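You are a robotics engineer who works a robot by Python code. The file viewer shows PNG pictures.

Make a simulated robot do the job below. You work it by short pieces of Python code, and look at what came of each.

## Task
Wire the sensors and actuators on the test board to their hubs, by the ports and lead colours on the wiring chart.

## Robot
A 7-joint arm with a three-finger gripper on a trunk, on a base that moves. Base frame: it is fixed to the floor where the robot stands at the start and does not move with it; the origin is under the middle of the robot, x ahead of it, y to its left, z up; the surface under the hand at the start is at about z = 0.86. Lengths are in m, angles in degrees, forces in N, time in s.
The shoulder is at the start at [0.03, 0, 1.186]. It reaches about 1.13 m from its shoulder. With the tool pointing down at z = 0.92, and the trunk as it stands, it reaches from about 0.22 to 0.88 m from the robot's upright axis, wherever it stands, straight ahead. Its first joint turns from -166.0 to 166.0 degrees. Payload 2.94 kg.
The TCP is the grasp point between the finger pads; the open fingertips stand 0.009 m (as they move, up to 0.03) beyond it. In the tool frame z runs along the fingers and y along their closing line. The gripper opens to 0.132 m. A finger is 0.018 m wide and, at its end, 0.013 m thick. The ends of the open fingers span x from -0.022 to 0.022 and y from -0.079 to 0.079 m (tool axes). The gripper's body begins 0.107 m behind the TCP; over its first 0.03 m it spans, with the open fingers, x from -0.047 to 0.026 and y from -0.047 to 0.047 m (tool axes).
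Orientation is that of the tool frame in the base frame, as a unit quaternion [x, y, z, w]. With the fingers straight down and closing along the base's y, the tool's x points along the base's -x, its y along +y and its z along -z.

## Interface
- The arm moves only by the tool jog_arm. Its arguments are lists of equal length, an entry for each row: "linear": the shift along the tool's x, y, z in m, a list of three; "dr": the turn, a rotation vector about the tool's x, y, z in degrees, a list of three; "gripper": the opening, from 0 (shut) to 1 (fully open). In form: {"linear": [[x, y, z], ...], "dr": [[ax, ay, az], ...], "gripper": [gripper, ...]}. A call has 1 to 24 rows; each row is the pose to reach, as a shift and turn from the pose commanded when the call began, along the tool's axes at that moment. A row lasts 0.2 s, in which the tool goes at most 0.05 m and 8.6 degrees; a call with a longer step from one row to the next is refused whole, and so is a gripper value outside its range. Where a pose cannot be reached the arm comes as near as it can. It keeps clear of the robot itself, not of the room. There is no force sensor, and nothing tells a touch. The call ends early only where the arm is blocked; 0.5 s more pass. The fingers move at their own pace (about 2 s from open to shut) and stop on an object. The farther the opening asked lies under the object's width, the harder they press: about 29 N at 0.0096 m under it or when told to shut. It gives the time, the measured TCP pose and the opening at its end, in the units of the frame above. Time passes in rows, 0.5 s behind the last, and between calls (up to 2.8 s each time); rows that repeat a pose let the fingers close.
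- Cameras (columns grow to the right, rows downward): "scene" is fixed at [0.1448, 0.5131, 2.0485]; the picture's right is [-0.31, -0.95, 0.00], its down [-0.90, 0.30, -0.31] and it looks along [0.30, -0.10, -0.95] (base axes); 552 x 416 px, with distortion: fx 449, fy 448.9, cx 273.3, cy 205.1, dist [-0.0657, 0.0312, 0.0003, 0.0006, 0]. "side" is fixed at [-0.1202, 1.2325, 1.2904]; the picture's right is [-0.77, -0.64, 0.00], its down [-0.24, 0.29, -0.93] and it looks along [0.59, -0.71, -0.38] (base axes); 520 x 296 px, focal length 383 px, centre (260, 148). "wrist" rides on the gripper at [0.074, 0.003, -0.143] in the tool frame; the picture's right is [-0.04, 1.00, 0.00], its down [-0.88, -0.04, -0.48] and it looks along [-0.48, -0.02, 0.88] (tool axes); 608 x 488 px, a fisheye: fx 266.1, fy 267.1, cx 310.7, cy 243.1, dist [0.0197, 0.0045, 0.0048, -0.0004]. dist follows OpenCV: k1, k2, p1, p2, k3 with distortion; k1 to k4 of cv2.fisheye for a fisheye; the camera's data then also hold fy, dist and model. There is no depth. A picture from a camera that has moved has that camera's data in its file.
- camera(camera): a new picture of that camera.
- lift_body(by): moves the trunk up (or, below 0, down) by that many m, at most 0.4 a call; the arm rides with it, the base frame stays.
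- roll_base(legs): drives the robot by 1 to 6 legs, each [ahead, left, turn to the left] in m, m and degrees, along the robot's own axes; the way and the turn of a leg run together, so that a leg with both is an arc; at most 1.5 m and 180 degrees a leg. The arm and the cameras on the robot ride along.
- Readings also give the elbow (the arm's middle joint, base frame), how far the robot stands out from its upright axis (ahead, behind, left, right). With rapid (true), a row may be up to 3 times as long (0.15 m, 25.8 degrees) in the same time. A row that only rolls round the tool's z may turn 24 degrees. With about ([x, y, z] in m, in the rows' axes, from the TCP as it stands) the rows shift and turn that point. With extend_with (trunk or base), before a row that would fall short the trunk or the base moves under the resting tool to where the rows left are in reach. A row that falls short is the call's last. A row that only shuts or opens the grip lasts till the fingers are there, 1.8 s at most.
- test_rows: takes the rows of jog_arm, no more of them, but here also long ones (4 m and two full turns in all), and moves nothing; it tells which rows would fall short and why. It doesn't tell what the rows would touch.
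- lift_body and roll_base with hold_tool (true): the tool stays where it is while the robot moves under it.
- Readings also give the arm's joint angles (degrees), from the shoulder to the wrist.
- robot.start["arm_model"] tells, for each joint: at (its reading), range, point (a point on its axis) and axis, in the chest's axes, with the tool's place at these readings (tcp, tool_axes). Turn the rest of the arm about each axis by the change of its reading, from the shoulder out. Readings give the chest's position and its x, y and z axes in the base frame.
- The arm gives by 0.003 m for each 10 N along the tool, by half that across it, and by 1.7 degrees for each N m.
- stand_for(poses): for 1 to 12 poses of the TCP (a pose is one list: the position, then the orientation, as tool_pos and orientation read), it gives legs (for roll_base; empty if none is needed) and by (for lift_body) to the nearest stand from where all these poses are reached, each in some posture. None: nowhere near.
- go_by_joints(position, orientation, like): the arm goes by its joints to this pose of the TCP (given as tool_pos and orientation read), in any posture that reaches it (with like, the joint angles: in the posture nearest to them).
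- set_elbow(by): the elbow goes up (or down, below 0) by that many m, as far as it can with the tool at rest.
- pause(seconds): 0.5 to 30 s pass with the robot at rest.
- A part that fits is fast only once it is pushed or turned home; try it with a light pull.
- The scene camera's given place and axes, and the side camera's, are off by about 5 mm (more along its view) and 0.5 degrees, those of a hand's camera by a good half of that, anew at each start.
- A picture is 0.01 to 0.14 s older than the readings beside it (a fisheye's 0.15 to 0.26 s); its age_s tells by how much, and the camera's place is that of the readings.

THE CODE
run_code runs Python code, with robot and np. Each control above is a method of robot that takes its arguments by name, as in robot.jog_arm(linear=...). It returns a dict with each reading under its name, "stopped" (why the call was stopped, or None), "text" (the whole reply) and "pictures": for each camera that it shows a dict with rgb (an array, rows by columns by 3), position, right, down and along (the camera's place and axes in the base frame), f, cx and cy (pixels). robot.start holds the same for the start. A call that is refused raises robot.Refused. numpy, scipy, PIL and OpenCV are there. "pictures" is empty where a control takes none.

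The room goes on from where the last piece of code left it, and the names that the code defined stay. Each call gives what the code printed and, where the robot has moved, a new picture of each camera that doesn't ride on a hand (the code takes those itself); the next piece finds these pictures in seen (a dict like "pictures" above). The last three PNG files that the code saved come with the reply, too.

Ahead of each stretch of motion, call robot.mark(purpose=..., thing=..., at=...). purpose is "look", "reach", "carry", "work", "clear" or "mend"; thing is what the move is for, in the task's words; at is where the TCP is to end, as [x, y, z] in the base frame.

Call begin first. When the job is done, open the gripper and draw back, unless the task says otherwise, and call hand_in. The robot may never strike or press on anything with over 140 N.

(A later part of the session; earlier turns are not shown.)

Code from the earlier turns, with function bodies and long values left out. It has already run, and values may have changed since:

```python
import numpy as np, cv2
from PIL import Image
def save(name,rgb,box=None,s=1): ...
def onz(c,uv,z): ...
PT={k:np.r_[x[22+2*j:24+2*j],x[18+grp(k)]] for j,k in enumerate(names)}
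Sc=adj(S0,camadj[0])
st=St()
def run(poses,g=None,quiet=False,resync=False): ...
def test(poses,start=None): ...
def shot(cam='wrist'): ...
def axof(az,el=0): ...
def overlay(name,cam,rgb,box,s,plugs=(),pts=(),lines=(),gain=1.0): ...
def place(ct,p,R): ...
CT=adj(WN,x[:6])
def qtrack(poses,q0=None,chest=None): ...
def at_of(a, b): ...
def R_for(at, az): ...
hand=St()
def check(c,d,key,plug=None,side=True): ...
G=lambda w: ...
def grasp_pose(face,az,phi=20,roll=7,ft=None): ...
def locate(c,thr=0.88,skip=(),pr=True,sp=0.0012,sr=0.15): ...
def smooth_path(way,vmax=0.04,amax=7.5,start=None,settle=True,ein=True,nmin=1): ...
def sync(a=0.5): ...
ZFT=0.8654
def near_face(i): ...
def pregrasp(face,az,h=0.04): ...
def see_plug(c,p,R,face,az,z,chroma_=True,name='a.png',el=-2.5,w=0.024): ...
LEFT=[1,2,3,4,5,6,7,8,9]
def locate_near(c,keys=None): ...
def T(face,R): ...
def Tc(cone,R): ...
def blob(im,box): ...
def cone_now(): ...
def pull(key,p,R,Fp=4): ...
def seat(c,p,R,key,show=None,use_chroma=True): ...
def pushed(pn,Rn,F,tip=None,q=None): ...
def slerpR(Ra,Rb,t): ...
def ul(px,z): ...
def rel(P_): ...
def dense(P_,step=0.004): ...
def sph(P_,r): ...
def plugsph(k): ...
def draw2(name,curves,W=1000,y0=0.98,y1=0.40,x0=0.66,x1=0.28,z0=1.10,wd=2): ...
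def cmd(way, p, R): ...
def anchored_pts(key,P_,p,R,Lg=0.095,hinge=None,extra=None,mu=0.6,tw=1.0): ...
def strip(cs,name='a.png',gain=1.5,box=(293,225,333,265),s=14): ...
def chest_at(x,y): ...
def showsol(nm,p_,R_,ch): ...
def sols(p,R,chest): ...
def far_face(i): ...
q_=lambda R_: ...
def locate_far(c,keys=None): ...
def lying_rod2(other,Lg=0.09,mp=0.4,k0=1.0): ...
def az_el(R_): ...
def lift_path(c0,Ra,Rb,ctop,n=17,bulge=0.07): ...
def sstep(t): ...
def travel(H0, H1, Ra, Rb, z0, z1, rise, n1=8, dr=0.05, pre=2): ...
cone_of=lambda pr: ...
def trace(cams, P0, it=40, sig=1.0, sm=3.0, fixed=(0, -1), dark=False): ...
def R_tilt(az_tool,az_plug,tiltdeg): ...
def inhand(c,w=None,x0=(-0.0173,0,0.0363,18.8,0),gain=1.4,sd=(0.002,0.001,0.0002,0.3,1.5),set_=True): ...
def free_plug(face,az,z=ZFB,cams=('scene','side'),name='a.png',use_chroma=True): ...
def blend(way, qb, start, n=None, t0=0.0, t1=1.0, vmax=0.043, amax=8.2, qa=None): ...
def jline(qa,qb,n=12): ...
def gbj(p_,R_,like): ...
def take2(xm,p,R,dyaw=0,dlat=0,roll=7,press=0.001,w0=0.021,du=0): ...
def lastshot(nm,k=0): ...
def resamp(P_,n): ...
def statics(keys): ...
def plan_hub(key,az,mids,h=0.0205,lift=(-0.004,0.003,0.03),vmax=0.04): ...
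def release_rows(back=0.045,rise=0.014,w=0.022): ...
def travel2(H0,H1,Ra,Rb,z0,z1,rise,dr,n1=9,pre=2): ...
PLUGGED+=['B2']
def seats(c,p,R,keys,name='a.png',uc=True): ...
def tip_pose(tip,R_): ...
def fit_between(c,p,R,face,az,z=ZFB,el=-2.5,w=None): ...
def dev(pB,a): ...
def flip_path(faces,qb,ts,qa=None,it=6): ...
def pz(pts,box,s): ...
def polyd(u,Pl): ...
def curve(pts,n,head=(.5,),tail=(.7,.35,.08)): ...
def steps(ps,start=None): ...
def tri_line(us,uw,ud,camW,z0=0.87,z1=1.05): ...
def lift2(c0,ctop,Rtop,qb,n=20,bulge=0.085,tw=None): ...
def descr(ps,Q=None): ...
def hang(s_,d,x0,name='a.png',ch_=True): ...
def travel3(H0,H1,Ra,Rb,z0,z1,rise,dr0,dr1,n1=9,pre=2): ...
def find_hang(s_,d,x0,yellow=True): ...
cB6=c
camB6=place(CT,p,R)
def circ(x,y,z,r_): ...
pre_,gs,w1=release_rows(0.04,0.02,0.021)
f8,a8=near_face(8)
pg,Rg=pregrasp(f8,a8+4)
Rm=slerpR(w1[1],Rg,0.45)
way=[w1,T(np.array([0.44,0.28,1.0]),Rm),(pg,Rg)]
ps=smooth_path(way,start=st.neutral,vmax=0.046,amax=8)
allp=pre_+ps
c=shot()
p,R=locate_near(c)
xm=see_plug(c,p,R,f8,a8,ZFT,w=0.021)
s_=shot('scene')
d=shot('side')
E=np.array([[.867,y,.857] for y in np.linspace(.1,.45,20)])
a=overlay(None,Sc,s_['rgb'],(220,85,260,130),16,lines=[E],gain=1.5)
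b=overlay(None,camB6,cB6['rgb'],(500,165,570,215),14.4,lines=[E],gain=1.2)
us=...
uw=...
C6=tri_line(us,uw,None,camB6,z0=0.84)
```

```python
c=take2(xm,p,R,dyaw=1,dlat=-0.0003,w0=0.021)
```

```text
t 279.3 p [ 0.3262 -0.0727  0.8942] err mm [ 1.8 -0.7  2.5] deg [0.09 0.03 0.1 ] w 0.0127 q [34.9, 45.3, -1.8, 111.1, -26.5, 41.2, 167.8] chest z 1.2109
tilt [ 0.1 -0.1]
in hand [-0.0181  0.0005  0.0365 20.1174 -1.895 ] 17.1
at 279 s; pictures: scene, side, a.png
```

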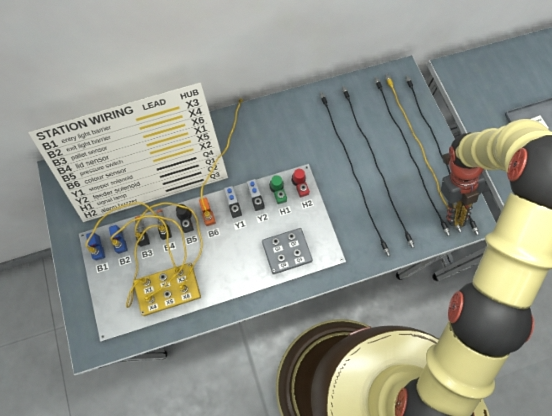

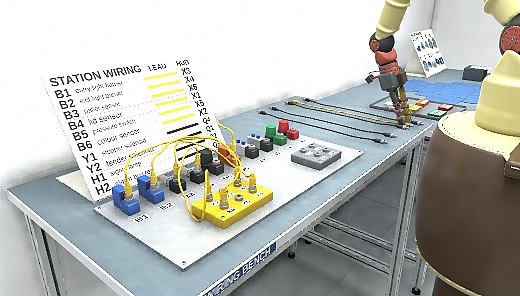

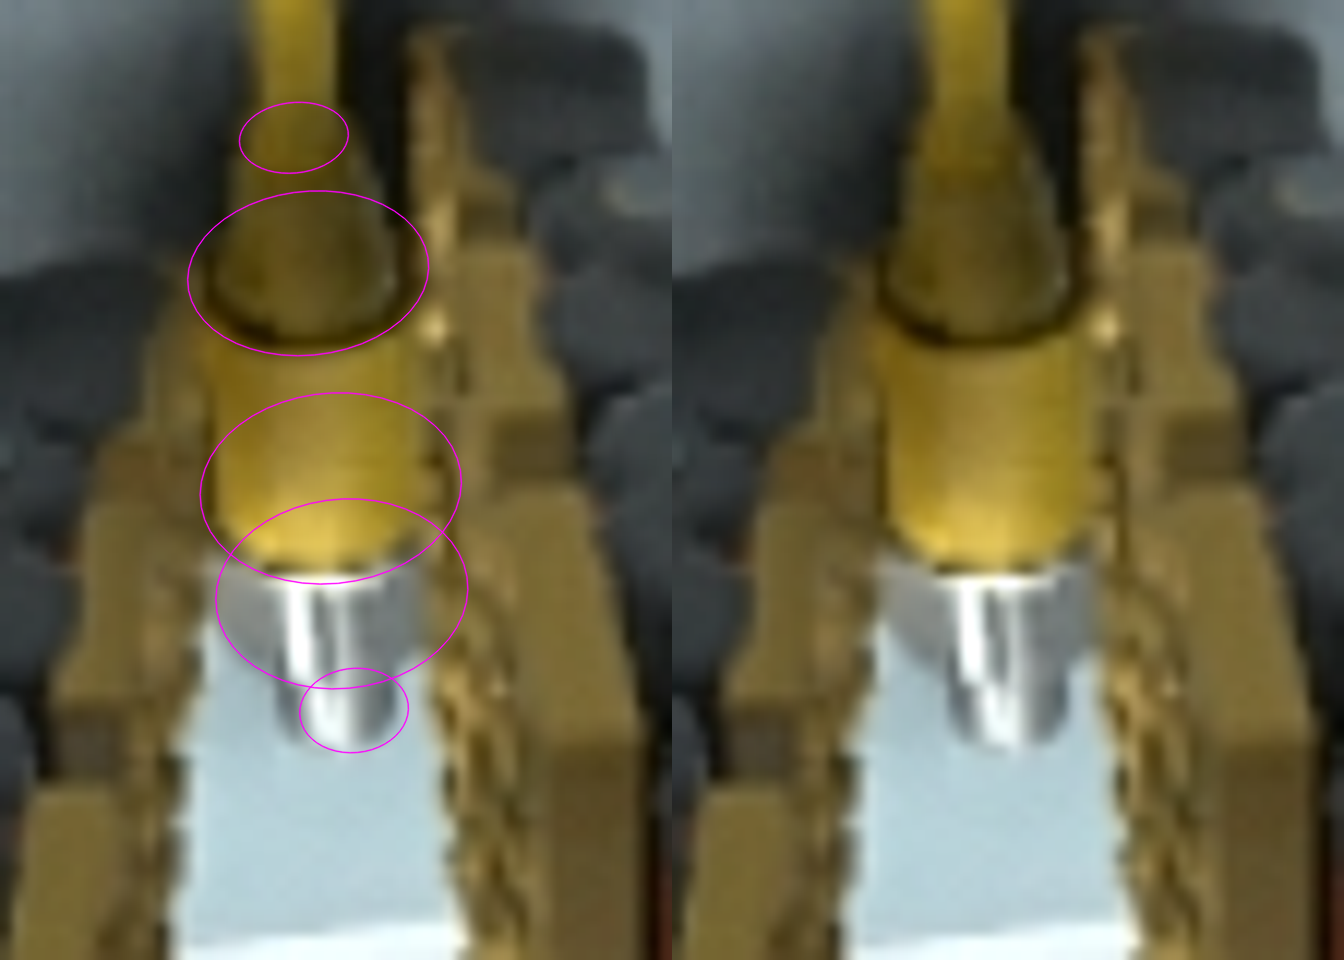

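```python
hand.ft=np.array([-0.0181,-0.0003,0.0364]);hand.at=at_of(19.5,-0.3)
LEFT.remove(8)
ff,fa_=far_face(8);tipF=ff-0.013*axof(fa_);c0=cone_now()
Rtop=R_tilt(12,-12,26);dr=0.075*axof(-5)
ctop=np.r_[tipF[:2],1.291]-dr-[0.008,0,0]
L0=lift_path(c0,st.Rc,Rtop,ctop,n=19,bulge=0.085);print(steps(L0));Q=qtrack(L0);descr(L0[::3],Q[::3]);print(test(L0))
for azt,azp,tl in [(20,-80,35),(25,-70,35),(30,-90,30)]:
    Rb=R_tilt(azt,azp,tl);P_=Tc(np.r_[0.43,0.195,1.295]-0.07*axof(-60),Rb)
    ps=smooth_path([P_],start=L0[-1]);Q2=qtrack(ps,Q[-1][:7]);descr(ps[-1:],Q2[-1:]);print(test(L0[5::6]+ps[3::3]+ps[-1:]))
print(np.round([np.ravel(onz(Sc,np.array(u)/2.,.859)) for u in [(770,495),(752,445),(735,400),(722,365),(700,320)]],3))
```

```text
(np.float64(0.0392), np.float64(4.29))
[ 0.337 -0.075  0.881] plug az    1 tilt  91 | fingers az -161 pitch  69 [ 34.  44.  -2. 111. -26.  43. 168.   0.]
[ 0.377 -0.075  0.992] plug az    2 tilt  79 | fingers az -158 pitch  81 [ 37.  34.  -7. 114. -11.  44. 151.   0.]
[ 0.433 -0.074  1.087] plug az    2 tilt  66 | fingers az    9 pitch  86 [ 39.  29. -11. 111.   4.  48. 137.   0.]
[ 0.504 -0.073  1.166] plug az    1 tilt  54 | fingers az   17 pitch  73 [ 40.  29. -14. 105.  18.  52. 127.   0.]
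[ 0.592 -0.073  1.229] plug az   -2 tilt  42 | fingers az   18 pitch  60 [ 39.  33. -16.  96.  31.  54. 121.   0.]
[ 0.694 -0.072  1.277] plug az   -8 tilt  30 | fingers az   19 pitch  47 [ 38.  41. -17.  85.  44.  54. 117.   0.]
[ 0.736 -0.071  1.291] plug az  -12 tilt  26 | fingers az   19 pitch  43 [ 37.  44. -18.  80.  49.  54. 115.   0.]
every row is in reach
[0.395 0.256 1.295] plug az  -80 tilt  35 | fingers az   29 pitch  10 [ 41. -18.  16. 147. 101.  70.  70.   0.]
every row is in reach
[0.395 0.256 1.295] plug az  -70 tilt  35 | fingers az   35 pitch  13 [ 42. -10.   7. 147.  92.  72.  73.   0.]
every row is in reach
[0.395 0.256 1.295] plug az  -90 tilt  30 | fingers az   35 pitch   3 [ 43.  -5.  12. 147.  99.  82.  51.   0.]
every row is in reach
[[0.31  0.136 0.859]
 [0.383 0.133 0.859]
 [0.452 0.131 0.859]
 [0.507 0.129 0.859]
 [0.582 0.133 0.859]]
at 279 s; pictures: scene, side
```

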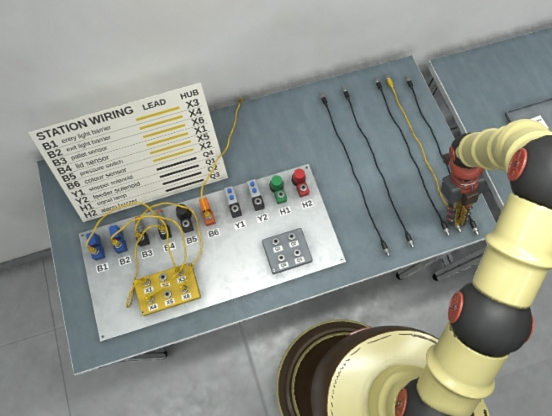

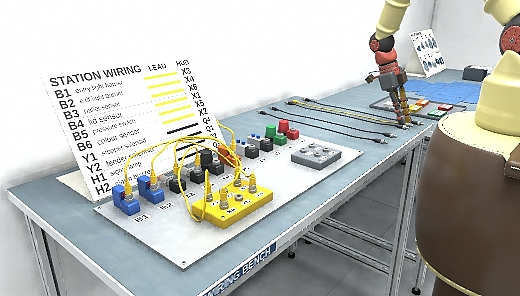

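```python
robot.mark(purpose='carry',thing='yellow lead to B5',at=T(PT['B5']+[0,0,0.02],R_for(hand.at,42))[0].tolist())
r=run(L0)
c=shot();d=shot('side');s_=shot('scene')
Xb=find_hang(s_,d,np.r_[tipF[:2],0.89]);hang(s_,d,Xb-[0,0,0.02]);save('b.png',d['rgb'],(240,0,400,140),7);save('c.png',c['rgb'],None,1.5)
```

```text
t 284.2 p [ 0.7065 -0.0777  1.2972] err mm [-0.7 -0.2  2.4] deg [-0.05  0.26  0.2 ] w 0.0127 q [37.0, 41.1, -12.4, 77.1, 48.6, 54.8, 115.3] chest z 1.2105
hanging plug body [ 0.8101 -0.0844  0.8921] [array([0., 0.]), array([-0., -0.])] drape [ 0.0743 -0.0129]
at 284 s; pictures: scene, side, a.png, b.png, c.png
```

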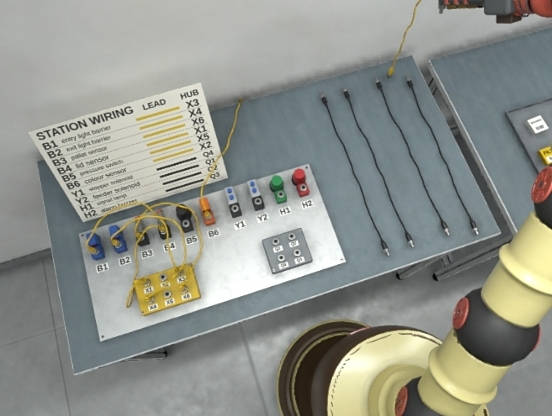

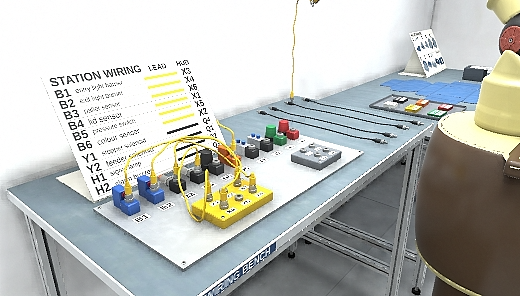

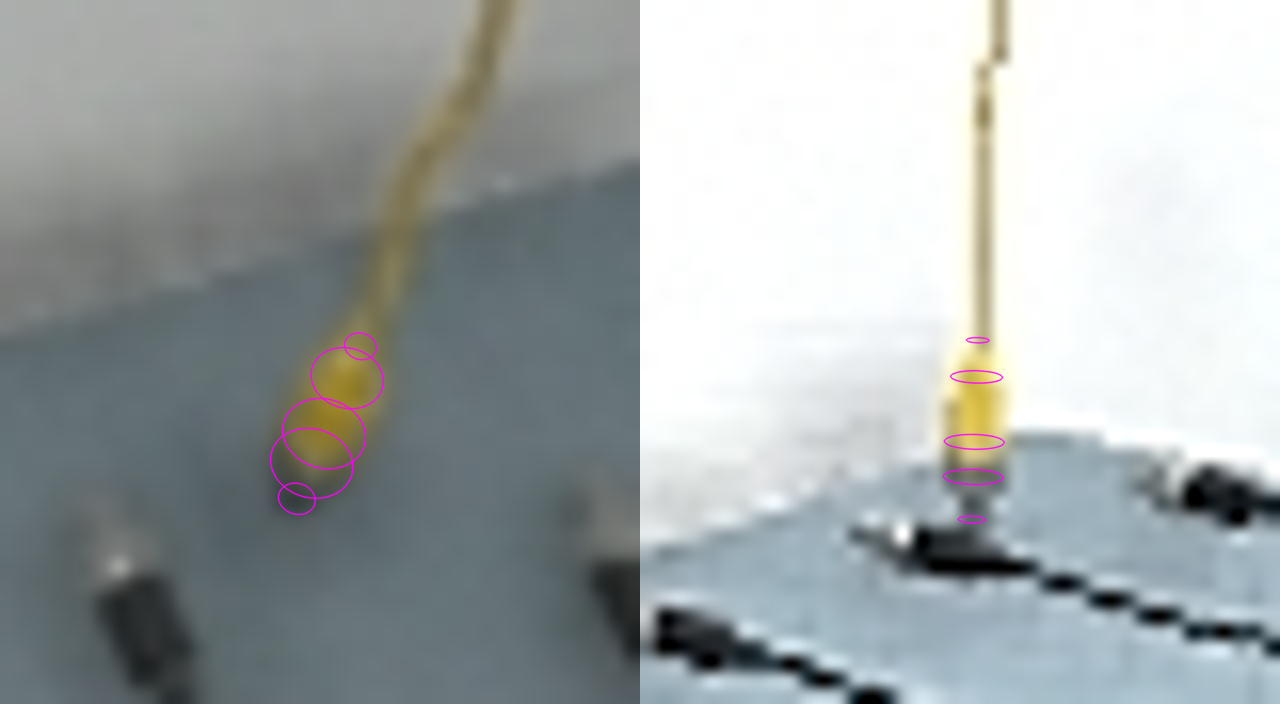

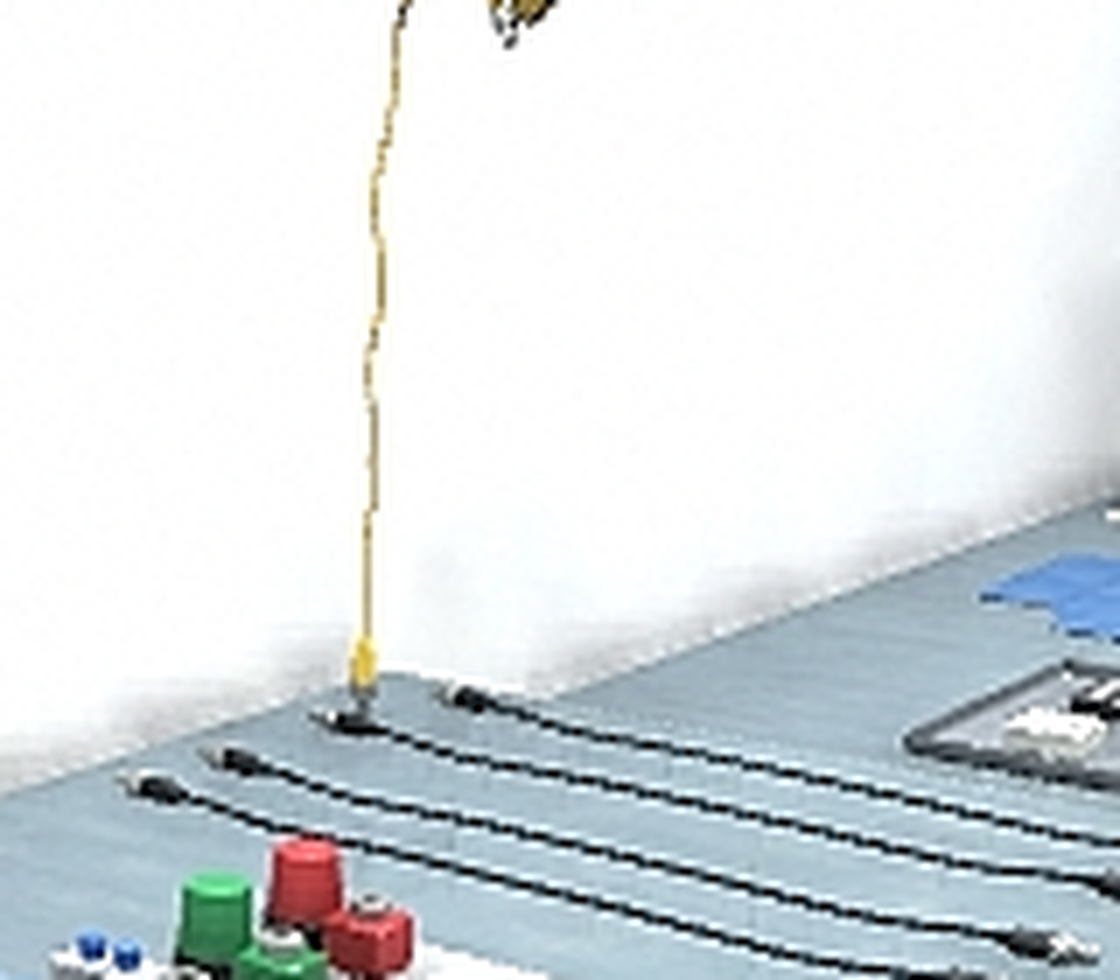

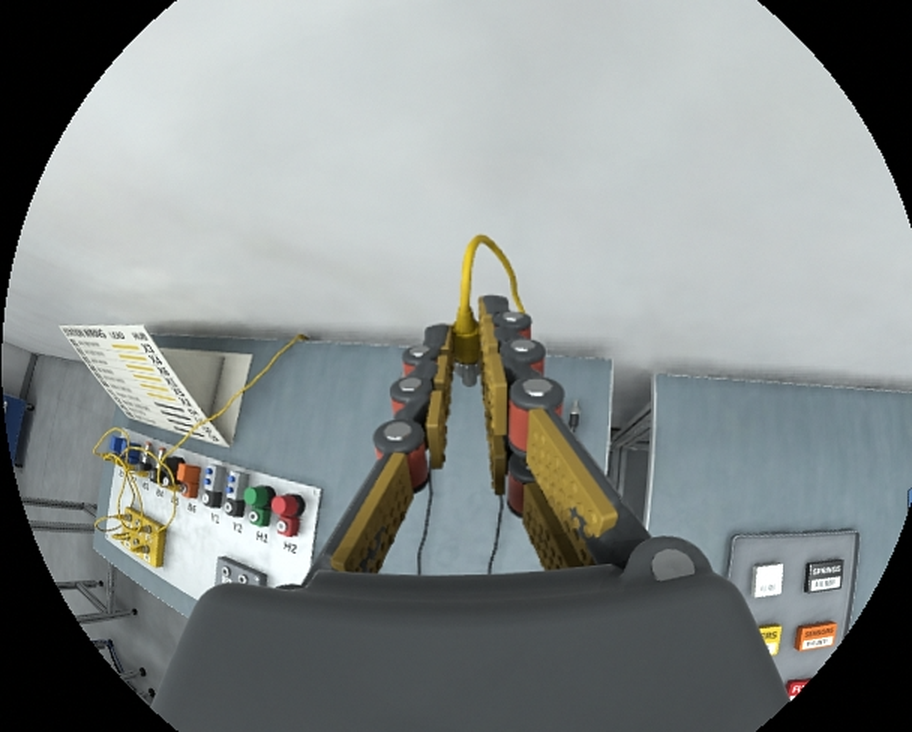

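```python
H0=Xb[:2];H1=np.array([0.45,0.19]);Rb=R_tilt(20,-80,35)
tp=travel3(H0,H1,st.Rc,Rb,1.291,1.297,0.035,np.r_[Xb[:2]-cone_now()[:2],0],0.075*axof(-62),n1=12,pre=0)
print(len(tp),steps(tp));Q=qtrack(tp);descr(tp[::3],Q[::3]);tx=test(tp);print(tx)
if 'every row' in tx:
    r=run(tp)
    c=shot();d=shot('side');s_=shot('scene')
    save('b.png',d['rgb'],(240,0,440,170),5.5);save('c.png',c['rgb'],None,1.5);save('a.png',s_['rgb'],(260,120,460,320),5)
```

```text
18 (np.float64(0.0383), np.float64(3.1))
[ 0.731 -0.067  1.296] plug az  -13 tilt  26 | fingers az   20 pitch  42 [ 37.  41. -12.  78.  49.  54. 115.   0.]
[ 0.691 -0.026  1.327] plug az  -22 tilt  24 | fingers az   22 pitch  38 [ 37.  32. -11.  89.  56.  54. 111.   0.]
[0.615 0.051 1.333] plug az  -42 tilt  24 | fingers az   25 pitch  31 [ 38.  19.  -8. 109.  71.  54.  98.   0.]
[0.535 0.133 1.337] plug az  -61 tilt  27 | fingers az   27 pitch  23 [ 39.   6.  -5. 127.  85.  58.  87.   0.]
[0.459 0.211 1.342] plug az  -74 tilt  32 | fingers az   29 pitch  15 [ 38.  -5.  -3. 142.  95.  63.  81.   0.]
[0.419 0.252 1.316] plug az  -79 tilt  35 | fingers az   29 pitch  11 [ 38. -13.   8. 147. 101.  67.  73.   0.]
every row is in reach
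t 288.4 p [0.3864 0.2539 1.2916] err mm [-1.   2.1  4.4] deg [-0.4   0.27  0.05] w 0.0127 q [38.1, -14.1, 6.5, 147.9, 100.7, 67.4, 74.9] chest z 1.1876
at 289 s; pictures: scene, side, b.png, c.png, a.png
```

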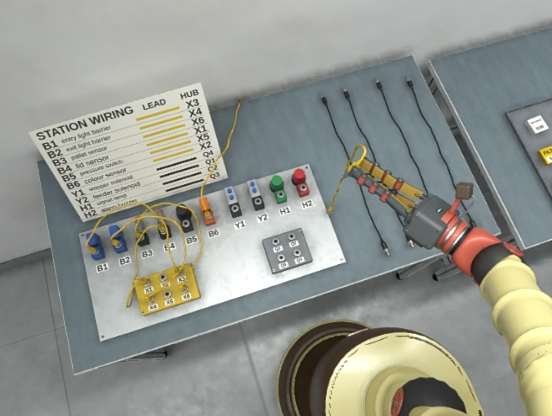

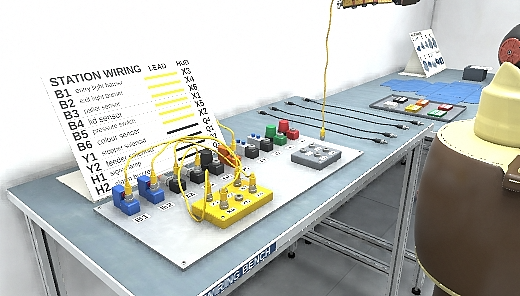

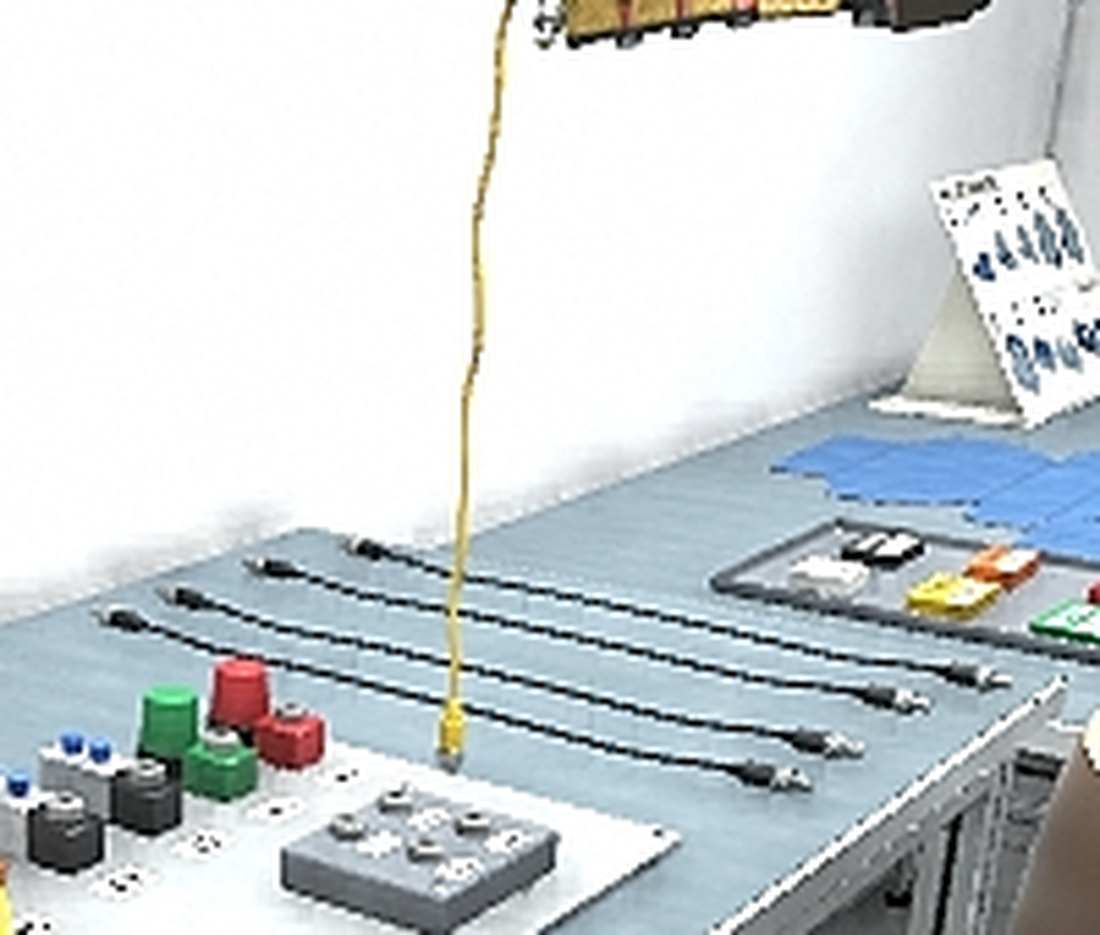

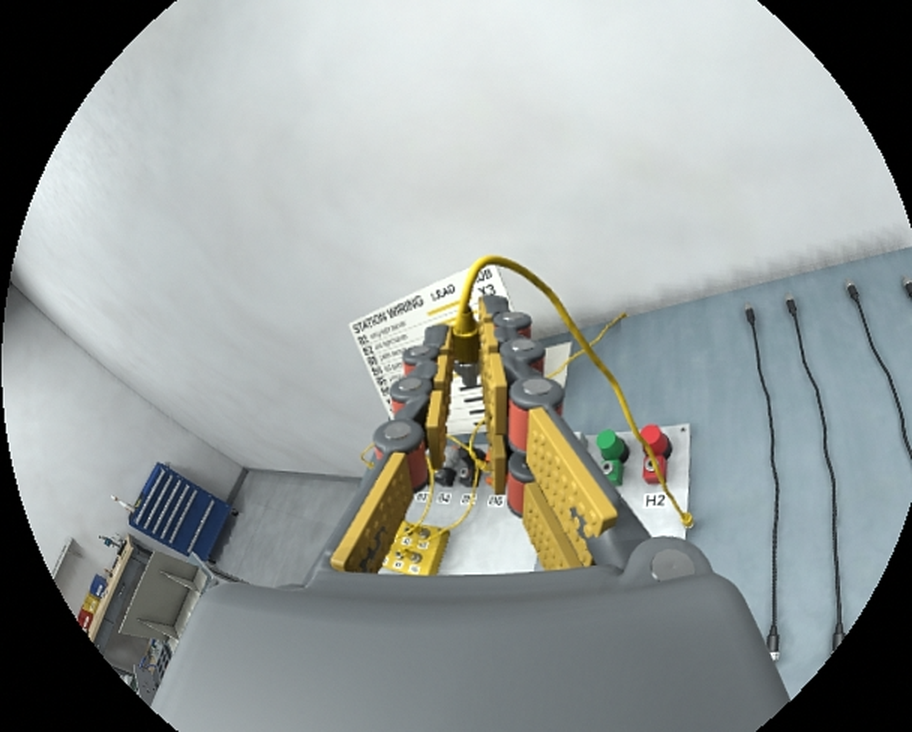

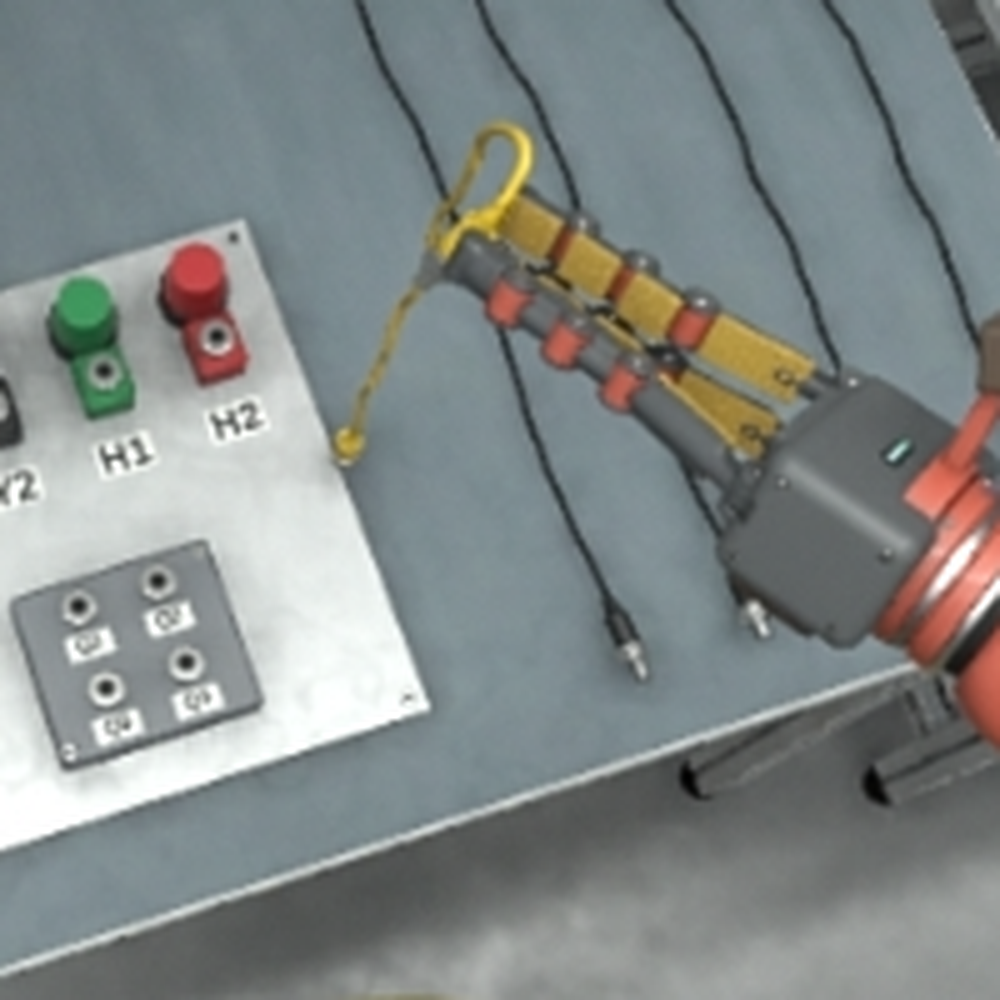

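```python
Xb=find_hang(s_,d,np.array([0.46,0.25,0.89]));hang(s_,d,Xb-[0,0,0.02]);print(cone_now(),np.linalg.norm(Xb[:2]-PT['B5'][:2]))
p,R=locate(c)
camW=place(CT,p,R)
us=pz([(490,222),(515,190),(528,155),(505,125),(480,150),(455,195),(432,240),(415,295),(390,335),(365,390),(350,435)],(260,120,460,320),5)
uw=pz([(465,310),(468,280),(478,263),(492,259),(520,270),(550,297),(580,340),(615,380),(630,420),(660,475),(688,518)],(0,0,608,488),1.5)
C8=tri_line(us,uw,None,camW,z0=0.88,z1=1.36)
```

```text
hanging plug body [0.4535 0.2493 0.8932] [array([0.1, 0.1]), array([-0.1, -0. ])] drape [ 0.0387 -0.007 ]
[0.4148 0.2562 1.297 ] 0.38915279608438386
  locate ['B5', 'H1'] d mm [-0.2 -0.9 -1.2] deg [-0.22  0.07 -0.06] max res px 0.1 | true-cmd [-2.4  1.1  2.4] [-0.59  0.24  0.03]
[0.442 0.232 1.201] 0.1
[0.436 0.233 1.246] 0.0
[0.436 0.234 1.279] 0.2
[0.441 0.246 1.303] 3.1
[0.452 0.243 1.256] 0.2
[0.457 0.242 1.205] 0.2
[0.459 0.243 1.154] 0.1
[0.453 0.245 1.104] 0.1
[0.456 0.248 1.049] 0.0
[0.458 0.248 0.965] 0.1
[0.458 0.246 0.889] 0.0
at 289 s; pictures: a.png
```

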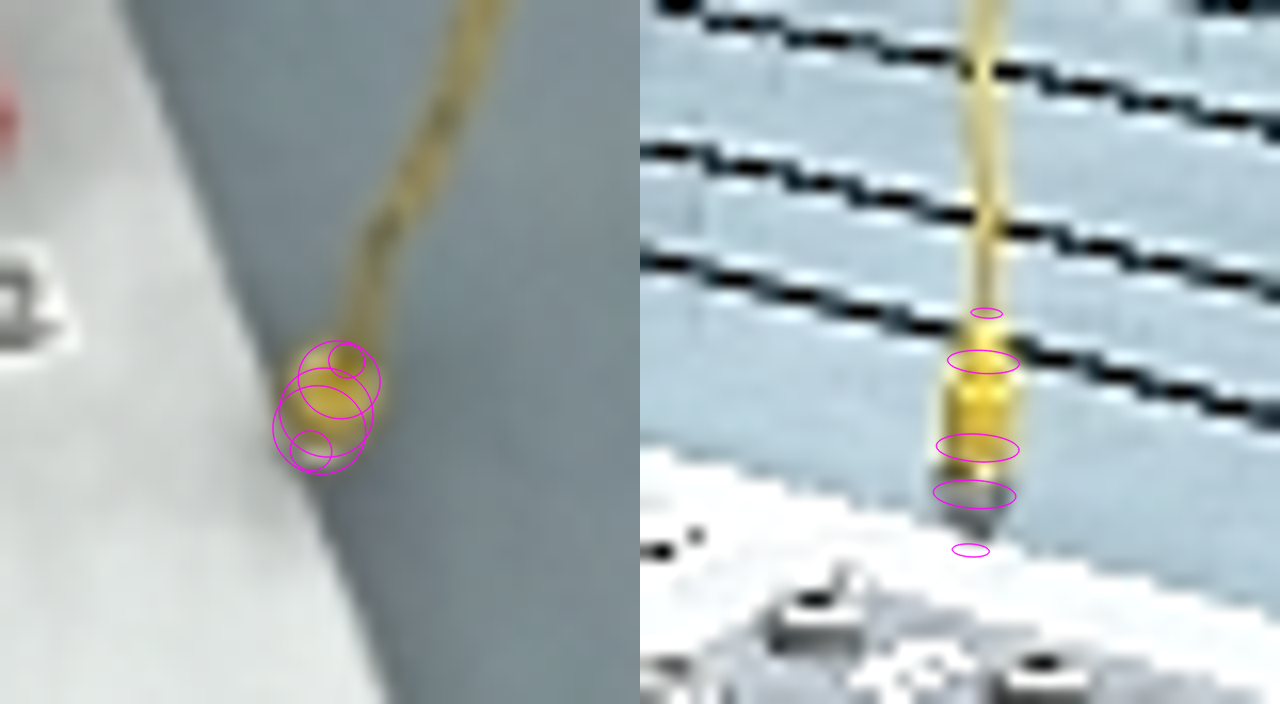

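```python
c0=cone_now();Ra=st.Rc.copy()
sh=np.array([-0.008,-0.062,0])
hop=[Tc(c0+sh*t+[0,0,z],Ra) for t,z in zip([.083,.25,.417,.583,.75,.917,1,1],[.008,.012,.012,.012,.012,.010,.002,-.004])]
Rd=R_for(hand.at,42)
way=[Tc((0.41,0.265,1.285),R_tilt(26,-80,32)),Tc((0.425,0.39,1.16),R_tilt(42,-60,20)),Tc((0.465,0.53,1.04),R_tilt(43,-60,8)),T(PT['B5']+[-0.010,-0.010,0.045],Rd),T(PT['B5']+[0,0,0.024],Rd)]
ps=smooth_path(way,vmax=0.038,start=hop[-1]);print(len(ps),steps(hop+ps));Q=qtrack(hop+ps);descr(hop+ps,Q);print(test(hop+ps))
```

```text
18 (np.float64(0.0372), np.float64(4.45))
[0.414 0.251 1.305] plug az  -80 tilt  35 | fingers az   29 pitch  10 [ 39. -13.   7. 147. 100.  68.  75.   0.]
[0.413 0.241 1.309] plug az  -80 tilt  35 | fingers az   29 pitch  10 [ 41. -13.   6. 146.  99.  69.  76.   0.]
[0.411 0.23  1.309] plug az  -80 tilt  35 | fingers az   29 pitch  10 [ 42. -12.   6. 145.  97.  70.  76.   0.]
[0.41  0.22  1.309] plug az  -80 tilt  35 | fingers az   29 pitch  10 [ 44. -11.   6. 145.  96.  71.  76.   0.]
[0.409 0.21  1.309] plug az  -80 tilt  35 | fingers az   29 pitch  10 [ 46. -11.   6. 144.  94.  72.  76.   0.]
[0.407 0.199 1.307] plug az  -80 tilt  35 | fingers az   29 pitch  10 [ 47. -10.   6. 143.  93.  74.  76.   0.]
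[0.407 0.194 1.299] plug az  -80 tilt  35 | fingers az   29 pitch  10 [ 48.  -8.   7. 143.  93.  74.  75.   0.]
[0.407 0.194 1.293] plug az  -80 tilt  35 | fingers az   29 pitch  10 [ 48.  -8.   8. 143.  93.  74.  73.   0.]
[0.408 0.215 1.291] plug az  -80 tilt  34 | fingers az   31 pitch  10 [ 46.  -9.   8. 144.  95.  74.  71.   0.]
[0.41  0.253 1.286] plug az  -80 tilt  32 | fingers az   33 pitch   9 [ 41.  -9.   9. 146.  99.  74.  66.   0.]
[0.412 0.284 1.266] plug az  -78 tilt  30 | fingers az   36 pitch   9 [ 36.  -8.  11. 146. 101.  73.  60.   0.]
[0.416 0.312 1.239] plug az  -74 tilt  27 | fingers az   39 pitch  10 [ 32.  -5.  14. 145. 102.  72.  53.   0.]
[0.419 0.339 1.211] plug az  -70 tilt  25 | fingers az   42 pitch  12 [ 28.  -3.  16. 144. 104.  72.  47.   0.]
[0.422 0.366 1.184] plug az  -65 tilt  22 | fingers az   45 pitch  13 [ 24.   0.  18. 143. 106.  71.  41.   0.]
[0.426 0.393 1.157] plug az  -60 tilt  20 | fingers az   48 pitch  14 [ 19.   3.  21. 141. 109.  70.  35.   0.]
[0.434 0.421 1.133] plug az  -60 tilt  17 | fingers az   47 pitch  15 [ 13.   5.  23. 139. 116.  69.  29.   0.]
[0.442 0.449 1.109] plug az  -60 tilt  15 | fingers az   47 pitch  16 [  7.   8.  26. 138. 123.  69.  23.   0.]
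[0.45  0.477 1.085] plug az  -60 tilt  13 | fingers az   47 pitch  16 [  1.  10.  28. 135. 131.  70.  18.   0.]
[0.458 0.505 1.062] plug az  -60 tilt  10 | fingers az   46 pitch  17 [ -4.  13.  30. 132. 137.  70.  13.   0.]
[0.467 0.533 1.039] plug az  -60 tilt   8 | fingers az   45 pitch  18 [-10.  16.  32. 129. 144.  70.  10.   0.]
[0.484 0.561 1.02 ] plug az  -60 tilt   5 | fingers az   44 pitch  18 [-14.  19.  32. 125. 150.  69.   7.   0.]
[0.502 0.589 1.003] plug az  -60 tilt   3 | fingers az   43 pitch  19 [-19.  23.  32. 121. 155.  68.   5.   0.]
[0.519 0.616 0.984] plug az  -60 tilt   0 | fingers az   42 pitch  19 [-22.  26.  32. 117. 160.  66.   3.   0.]
[0.529 0.627 0.968] plug az  -60 tilt   0 | fingers az   42 pitch  19 [-24.  29.  32. 114. 161.  66.   2.   0.]
[0.532 0.63  0.962] plug az  -60 tilt   0 | fingers az   42 pitch  19 [-24.  30.  32. 113. 161.  66.   2.   0.]
[0.532 0.63  0.961] plug az  131 tilt   0 | fingers az   42 pitch  19 [-24.  30.  32. 113. 161.  66.   2.   0.]
every row is in reach
at 290 s; pictures: scene, side
```

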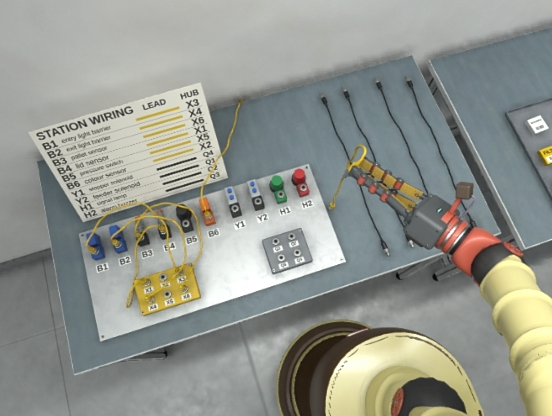

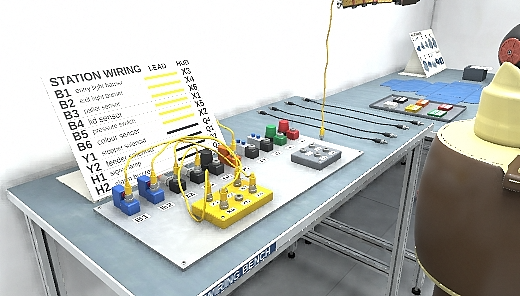

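```python
for k in range(2):
    d=shot('side');s_=shot('scene');Xb=find_hang(s_,d,np.array([0.46,0.245,0.89]))
hang(s_,d,Xb-[0,0,0.02]);save('b.png',s_['rgb'],(260,120,460,320),5)
```

```text
hanging plug body [0.4601 0.2386 0.8922] [array([0.1, 0.1]), array([-0.1, -0. ])] drape [ 0.0453 -0.0176]
hanging plug body [0.4601 0.2386 0.8922] [array([0.1, 0.1]), array([-0.1, -0. ])] drape [ 0.0453 -0.0176]
at 290 s; pictures: a.png, b.png
```

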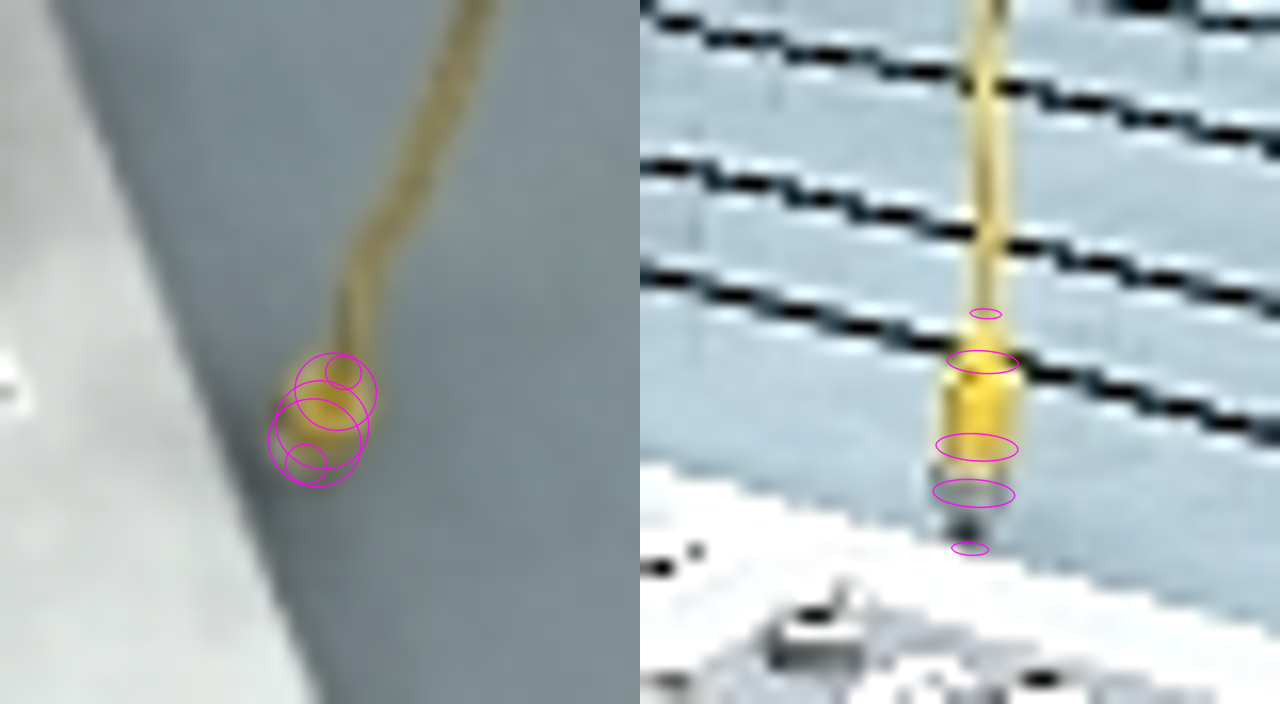

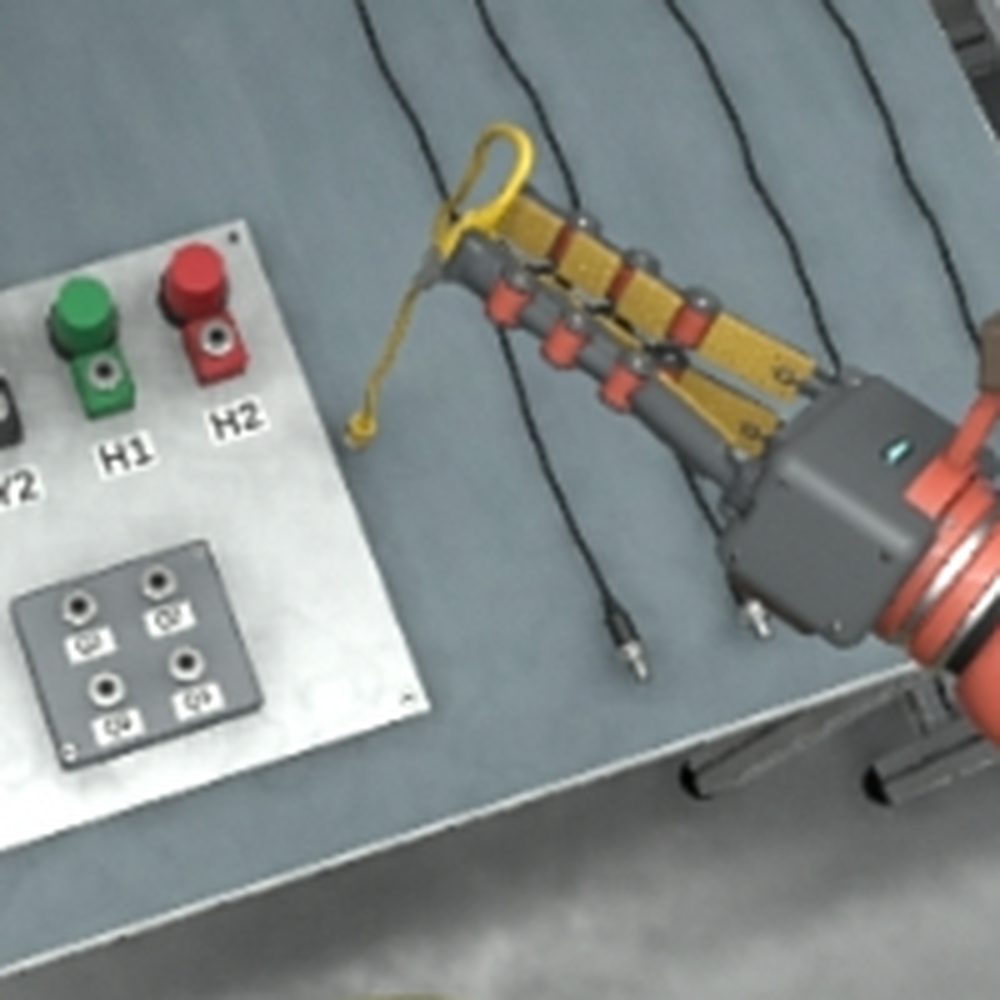

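```python
sh=np.array([-0.012,-0.052,0])
hop=[Tc(c0+sh*t+[0,0,z],Ra) for t,z in zip([.083,.25,.417,.583,.75,.917,1],[.006,.008,.008,.008,.008,.004,-.005])]
r=run(hop)
d=shot('side');s_=shot('scene');Xb=find_hang(s_,d,np.array([0.45,0.19,0.89]))
way[0]=Tc((0.408,0.27,1.283),R_tilt(26,-80,32))
ps=smooth_path(way,vmax=0.036)
if abs(Xb[1]-0.19)<0.025:
    r=run(ps)
    c=shot();d=shot('side');s_=shot('scene');x=inhand(c);p,R=check(c,d,'B5',side=False)
    save('c.png',c['rgb'],None,1.5);save('b.png',s_['rgb'],(160,120,400,300),5)
```

```text
t 292.5 p [0.3752 0.1991 1.2838] err mm [-0.2 -0.7  1.6] deg [-0.06 -0.23 -0.08] w 0.0127 q [48.4, -10.9, 7.0, 143.7, 92.7, 74.4, 76.1] chest z 1.174
hanging plug body [0.4493 0.1776 0.8925] [array([0., 0.]), array([-0., -0.])] drape [ 0.0465 -0.0267]
t 297.6 p [0.5122 0.6103 0.9556] err mm [ 0.9 -0.9  2.4] deg [-0.1  -0.03  0.27] w 0.0126 q [-23.5, 23.4, 34.2, 114.6, 160.2, 63.4, 3.0] chest z 1.159
in hand [-0.0186 -0.0009  0.0363 18.8668  1.581 ] 15.2
  locate ['B5', 'X5', 'Y1', 'Y2'] d mm [-0.5  1.8 -2.2] deg [-0.02  0.09 -0.15] max res px 0.4 | true-cmd [-0.2  0.2 -0.1] [-0.12  0.05  0.11]
tip-socket mm [-1.2  0.7 10.4] axis [ 1.8 -0.9]
at 298 s; pictures: scene, side, a.png, c.png, b.png
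```

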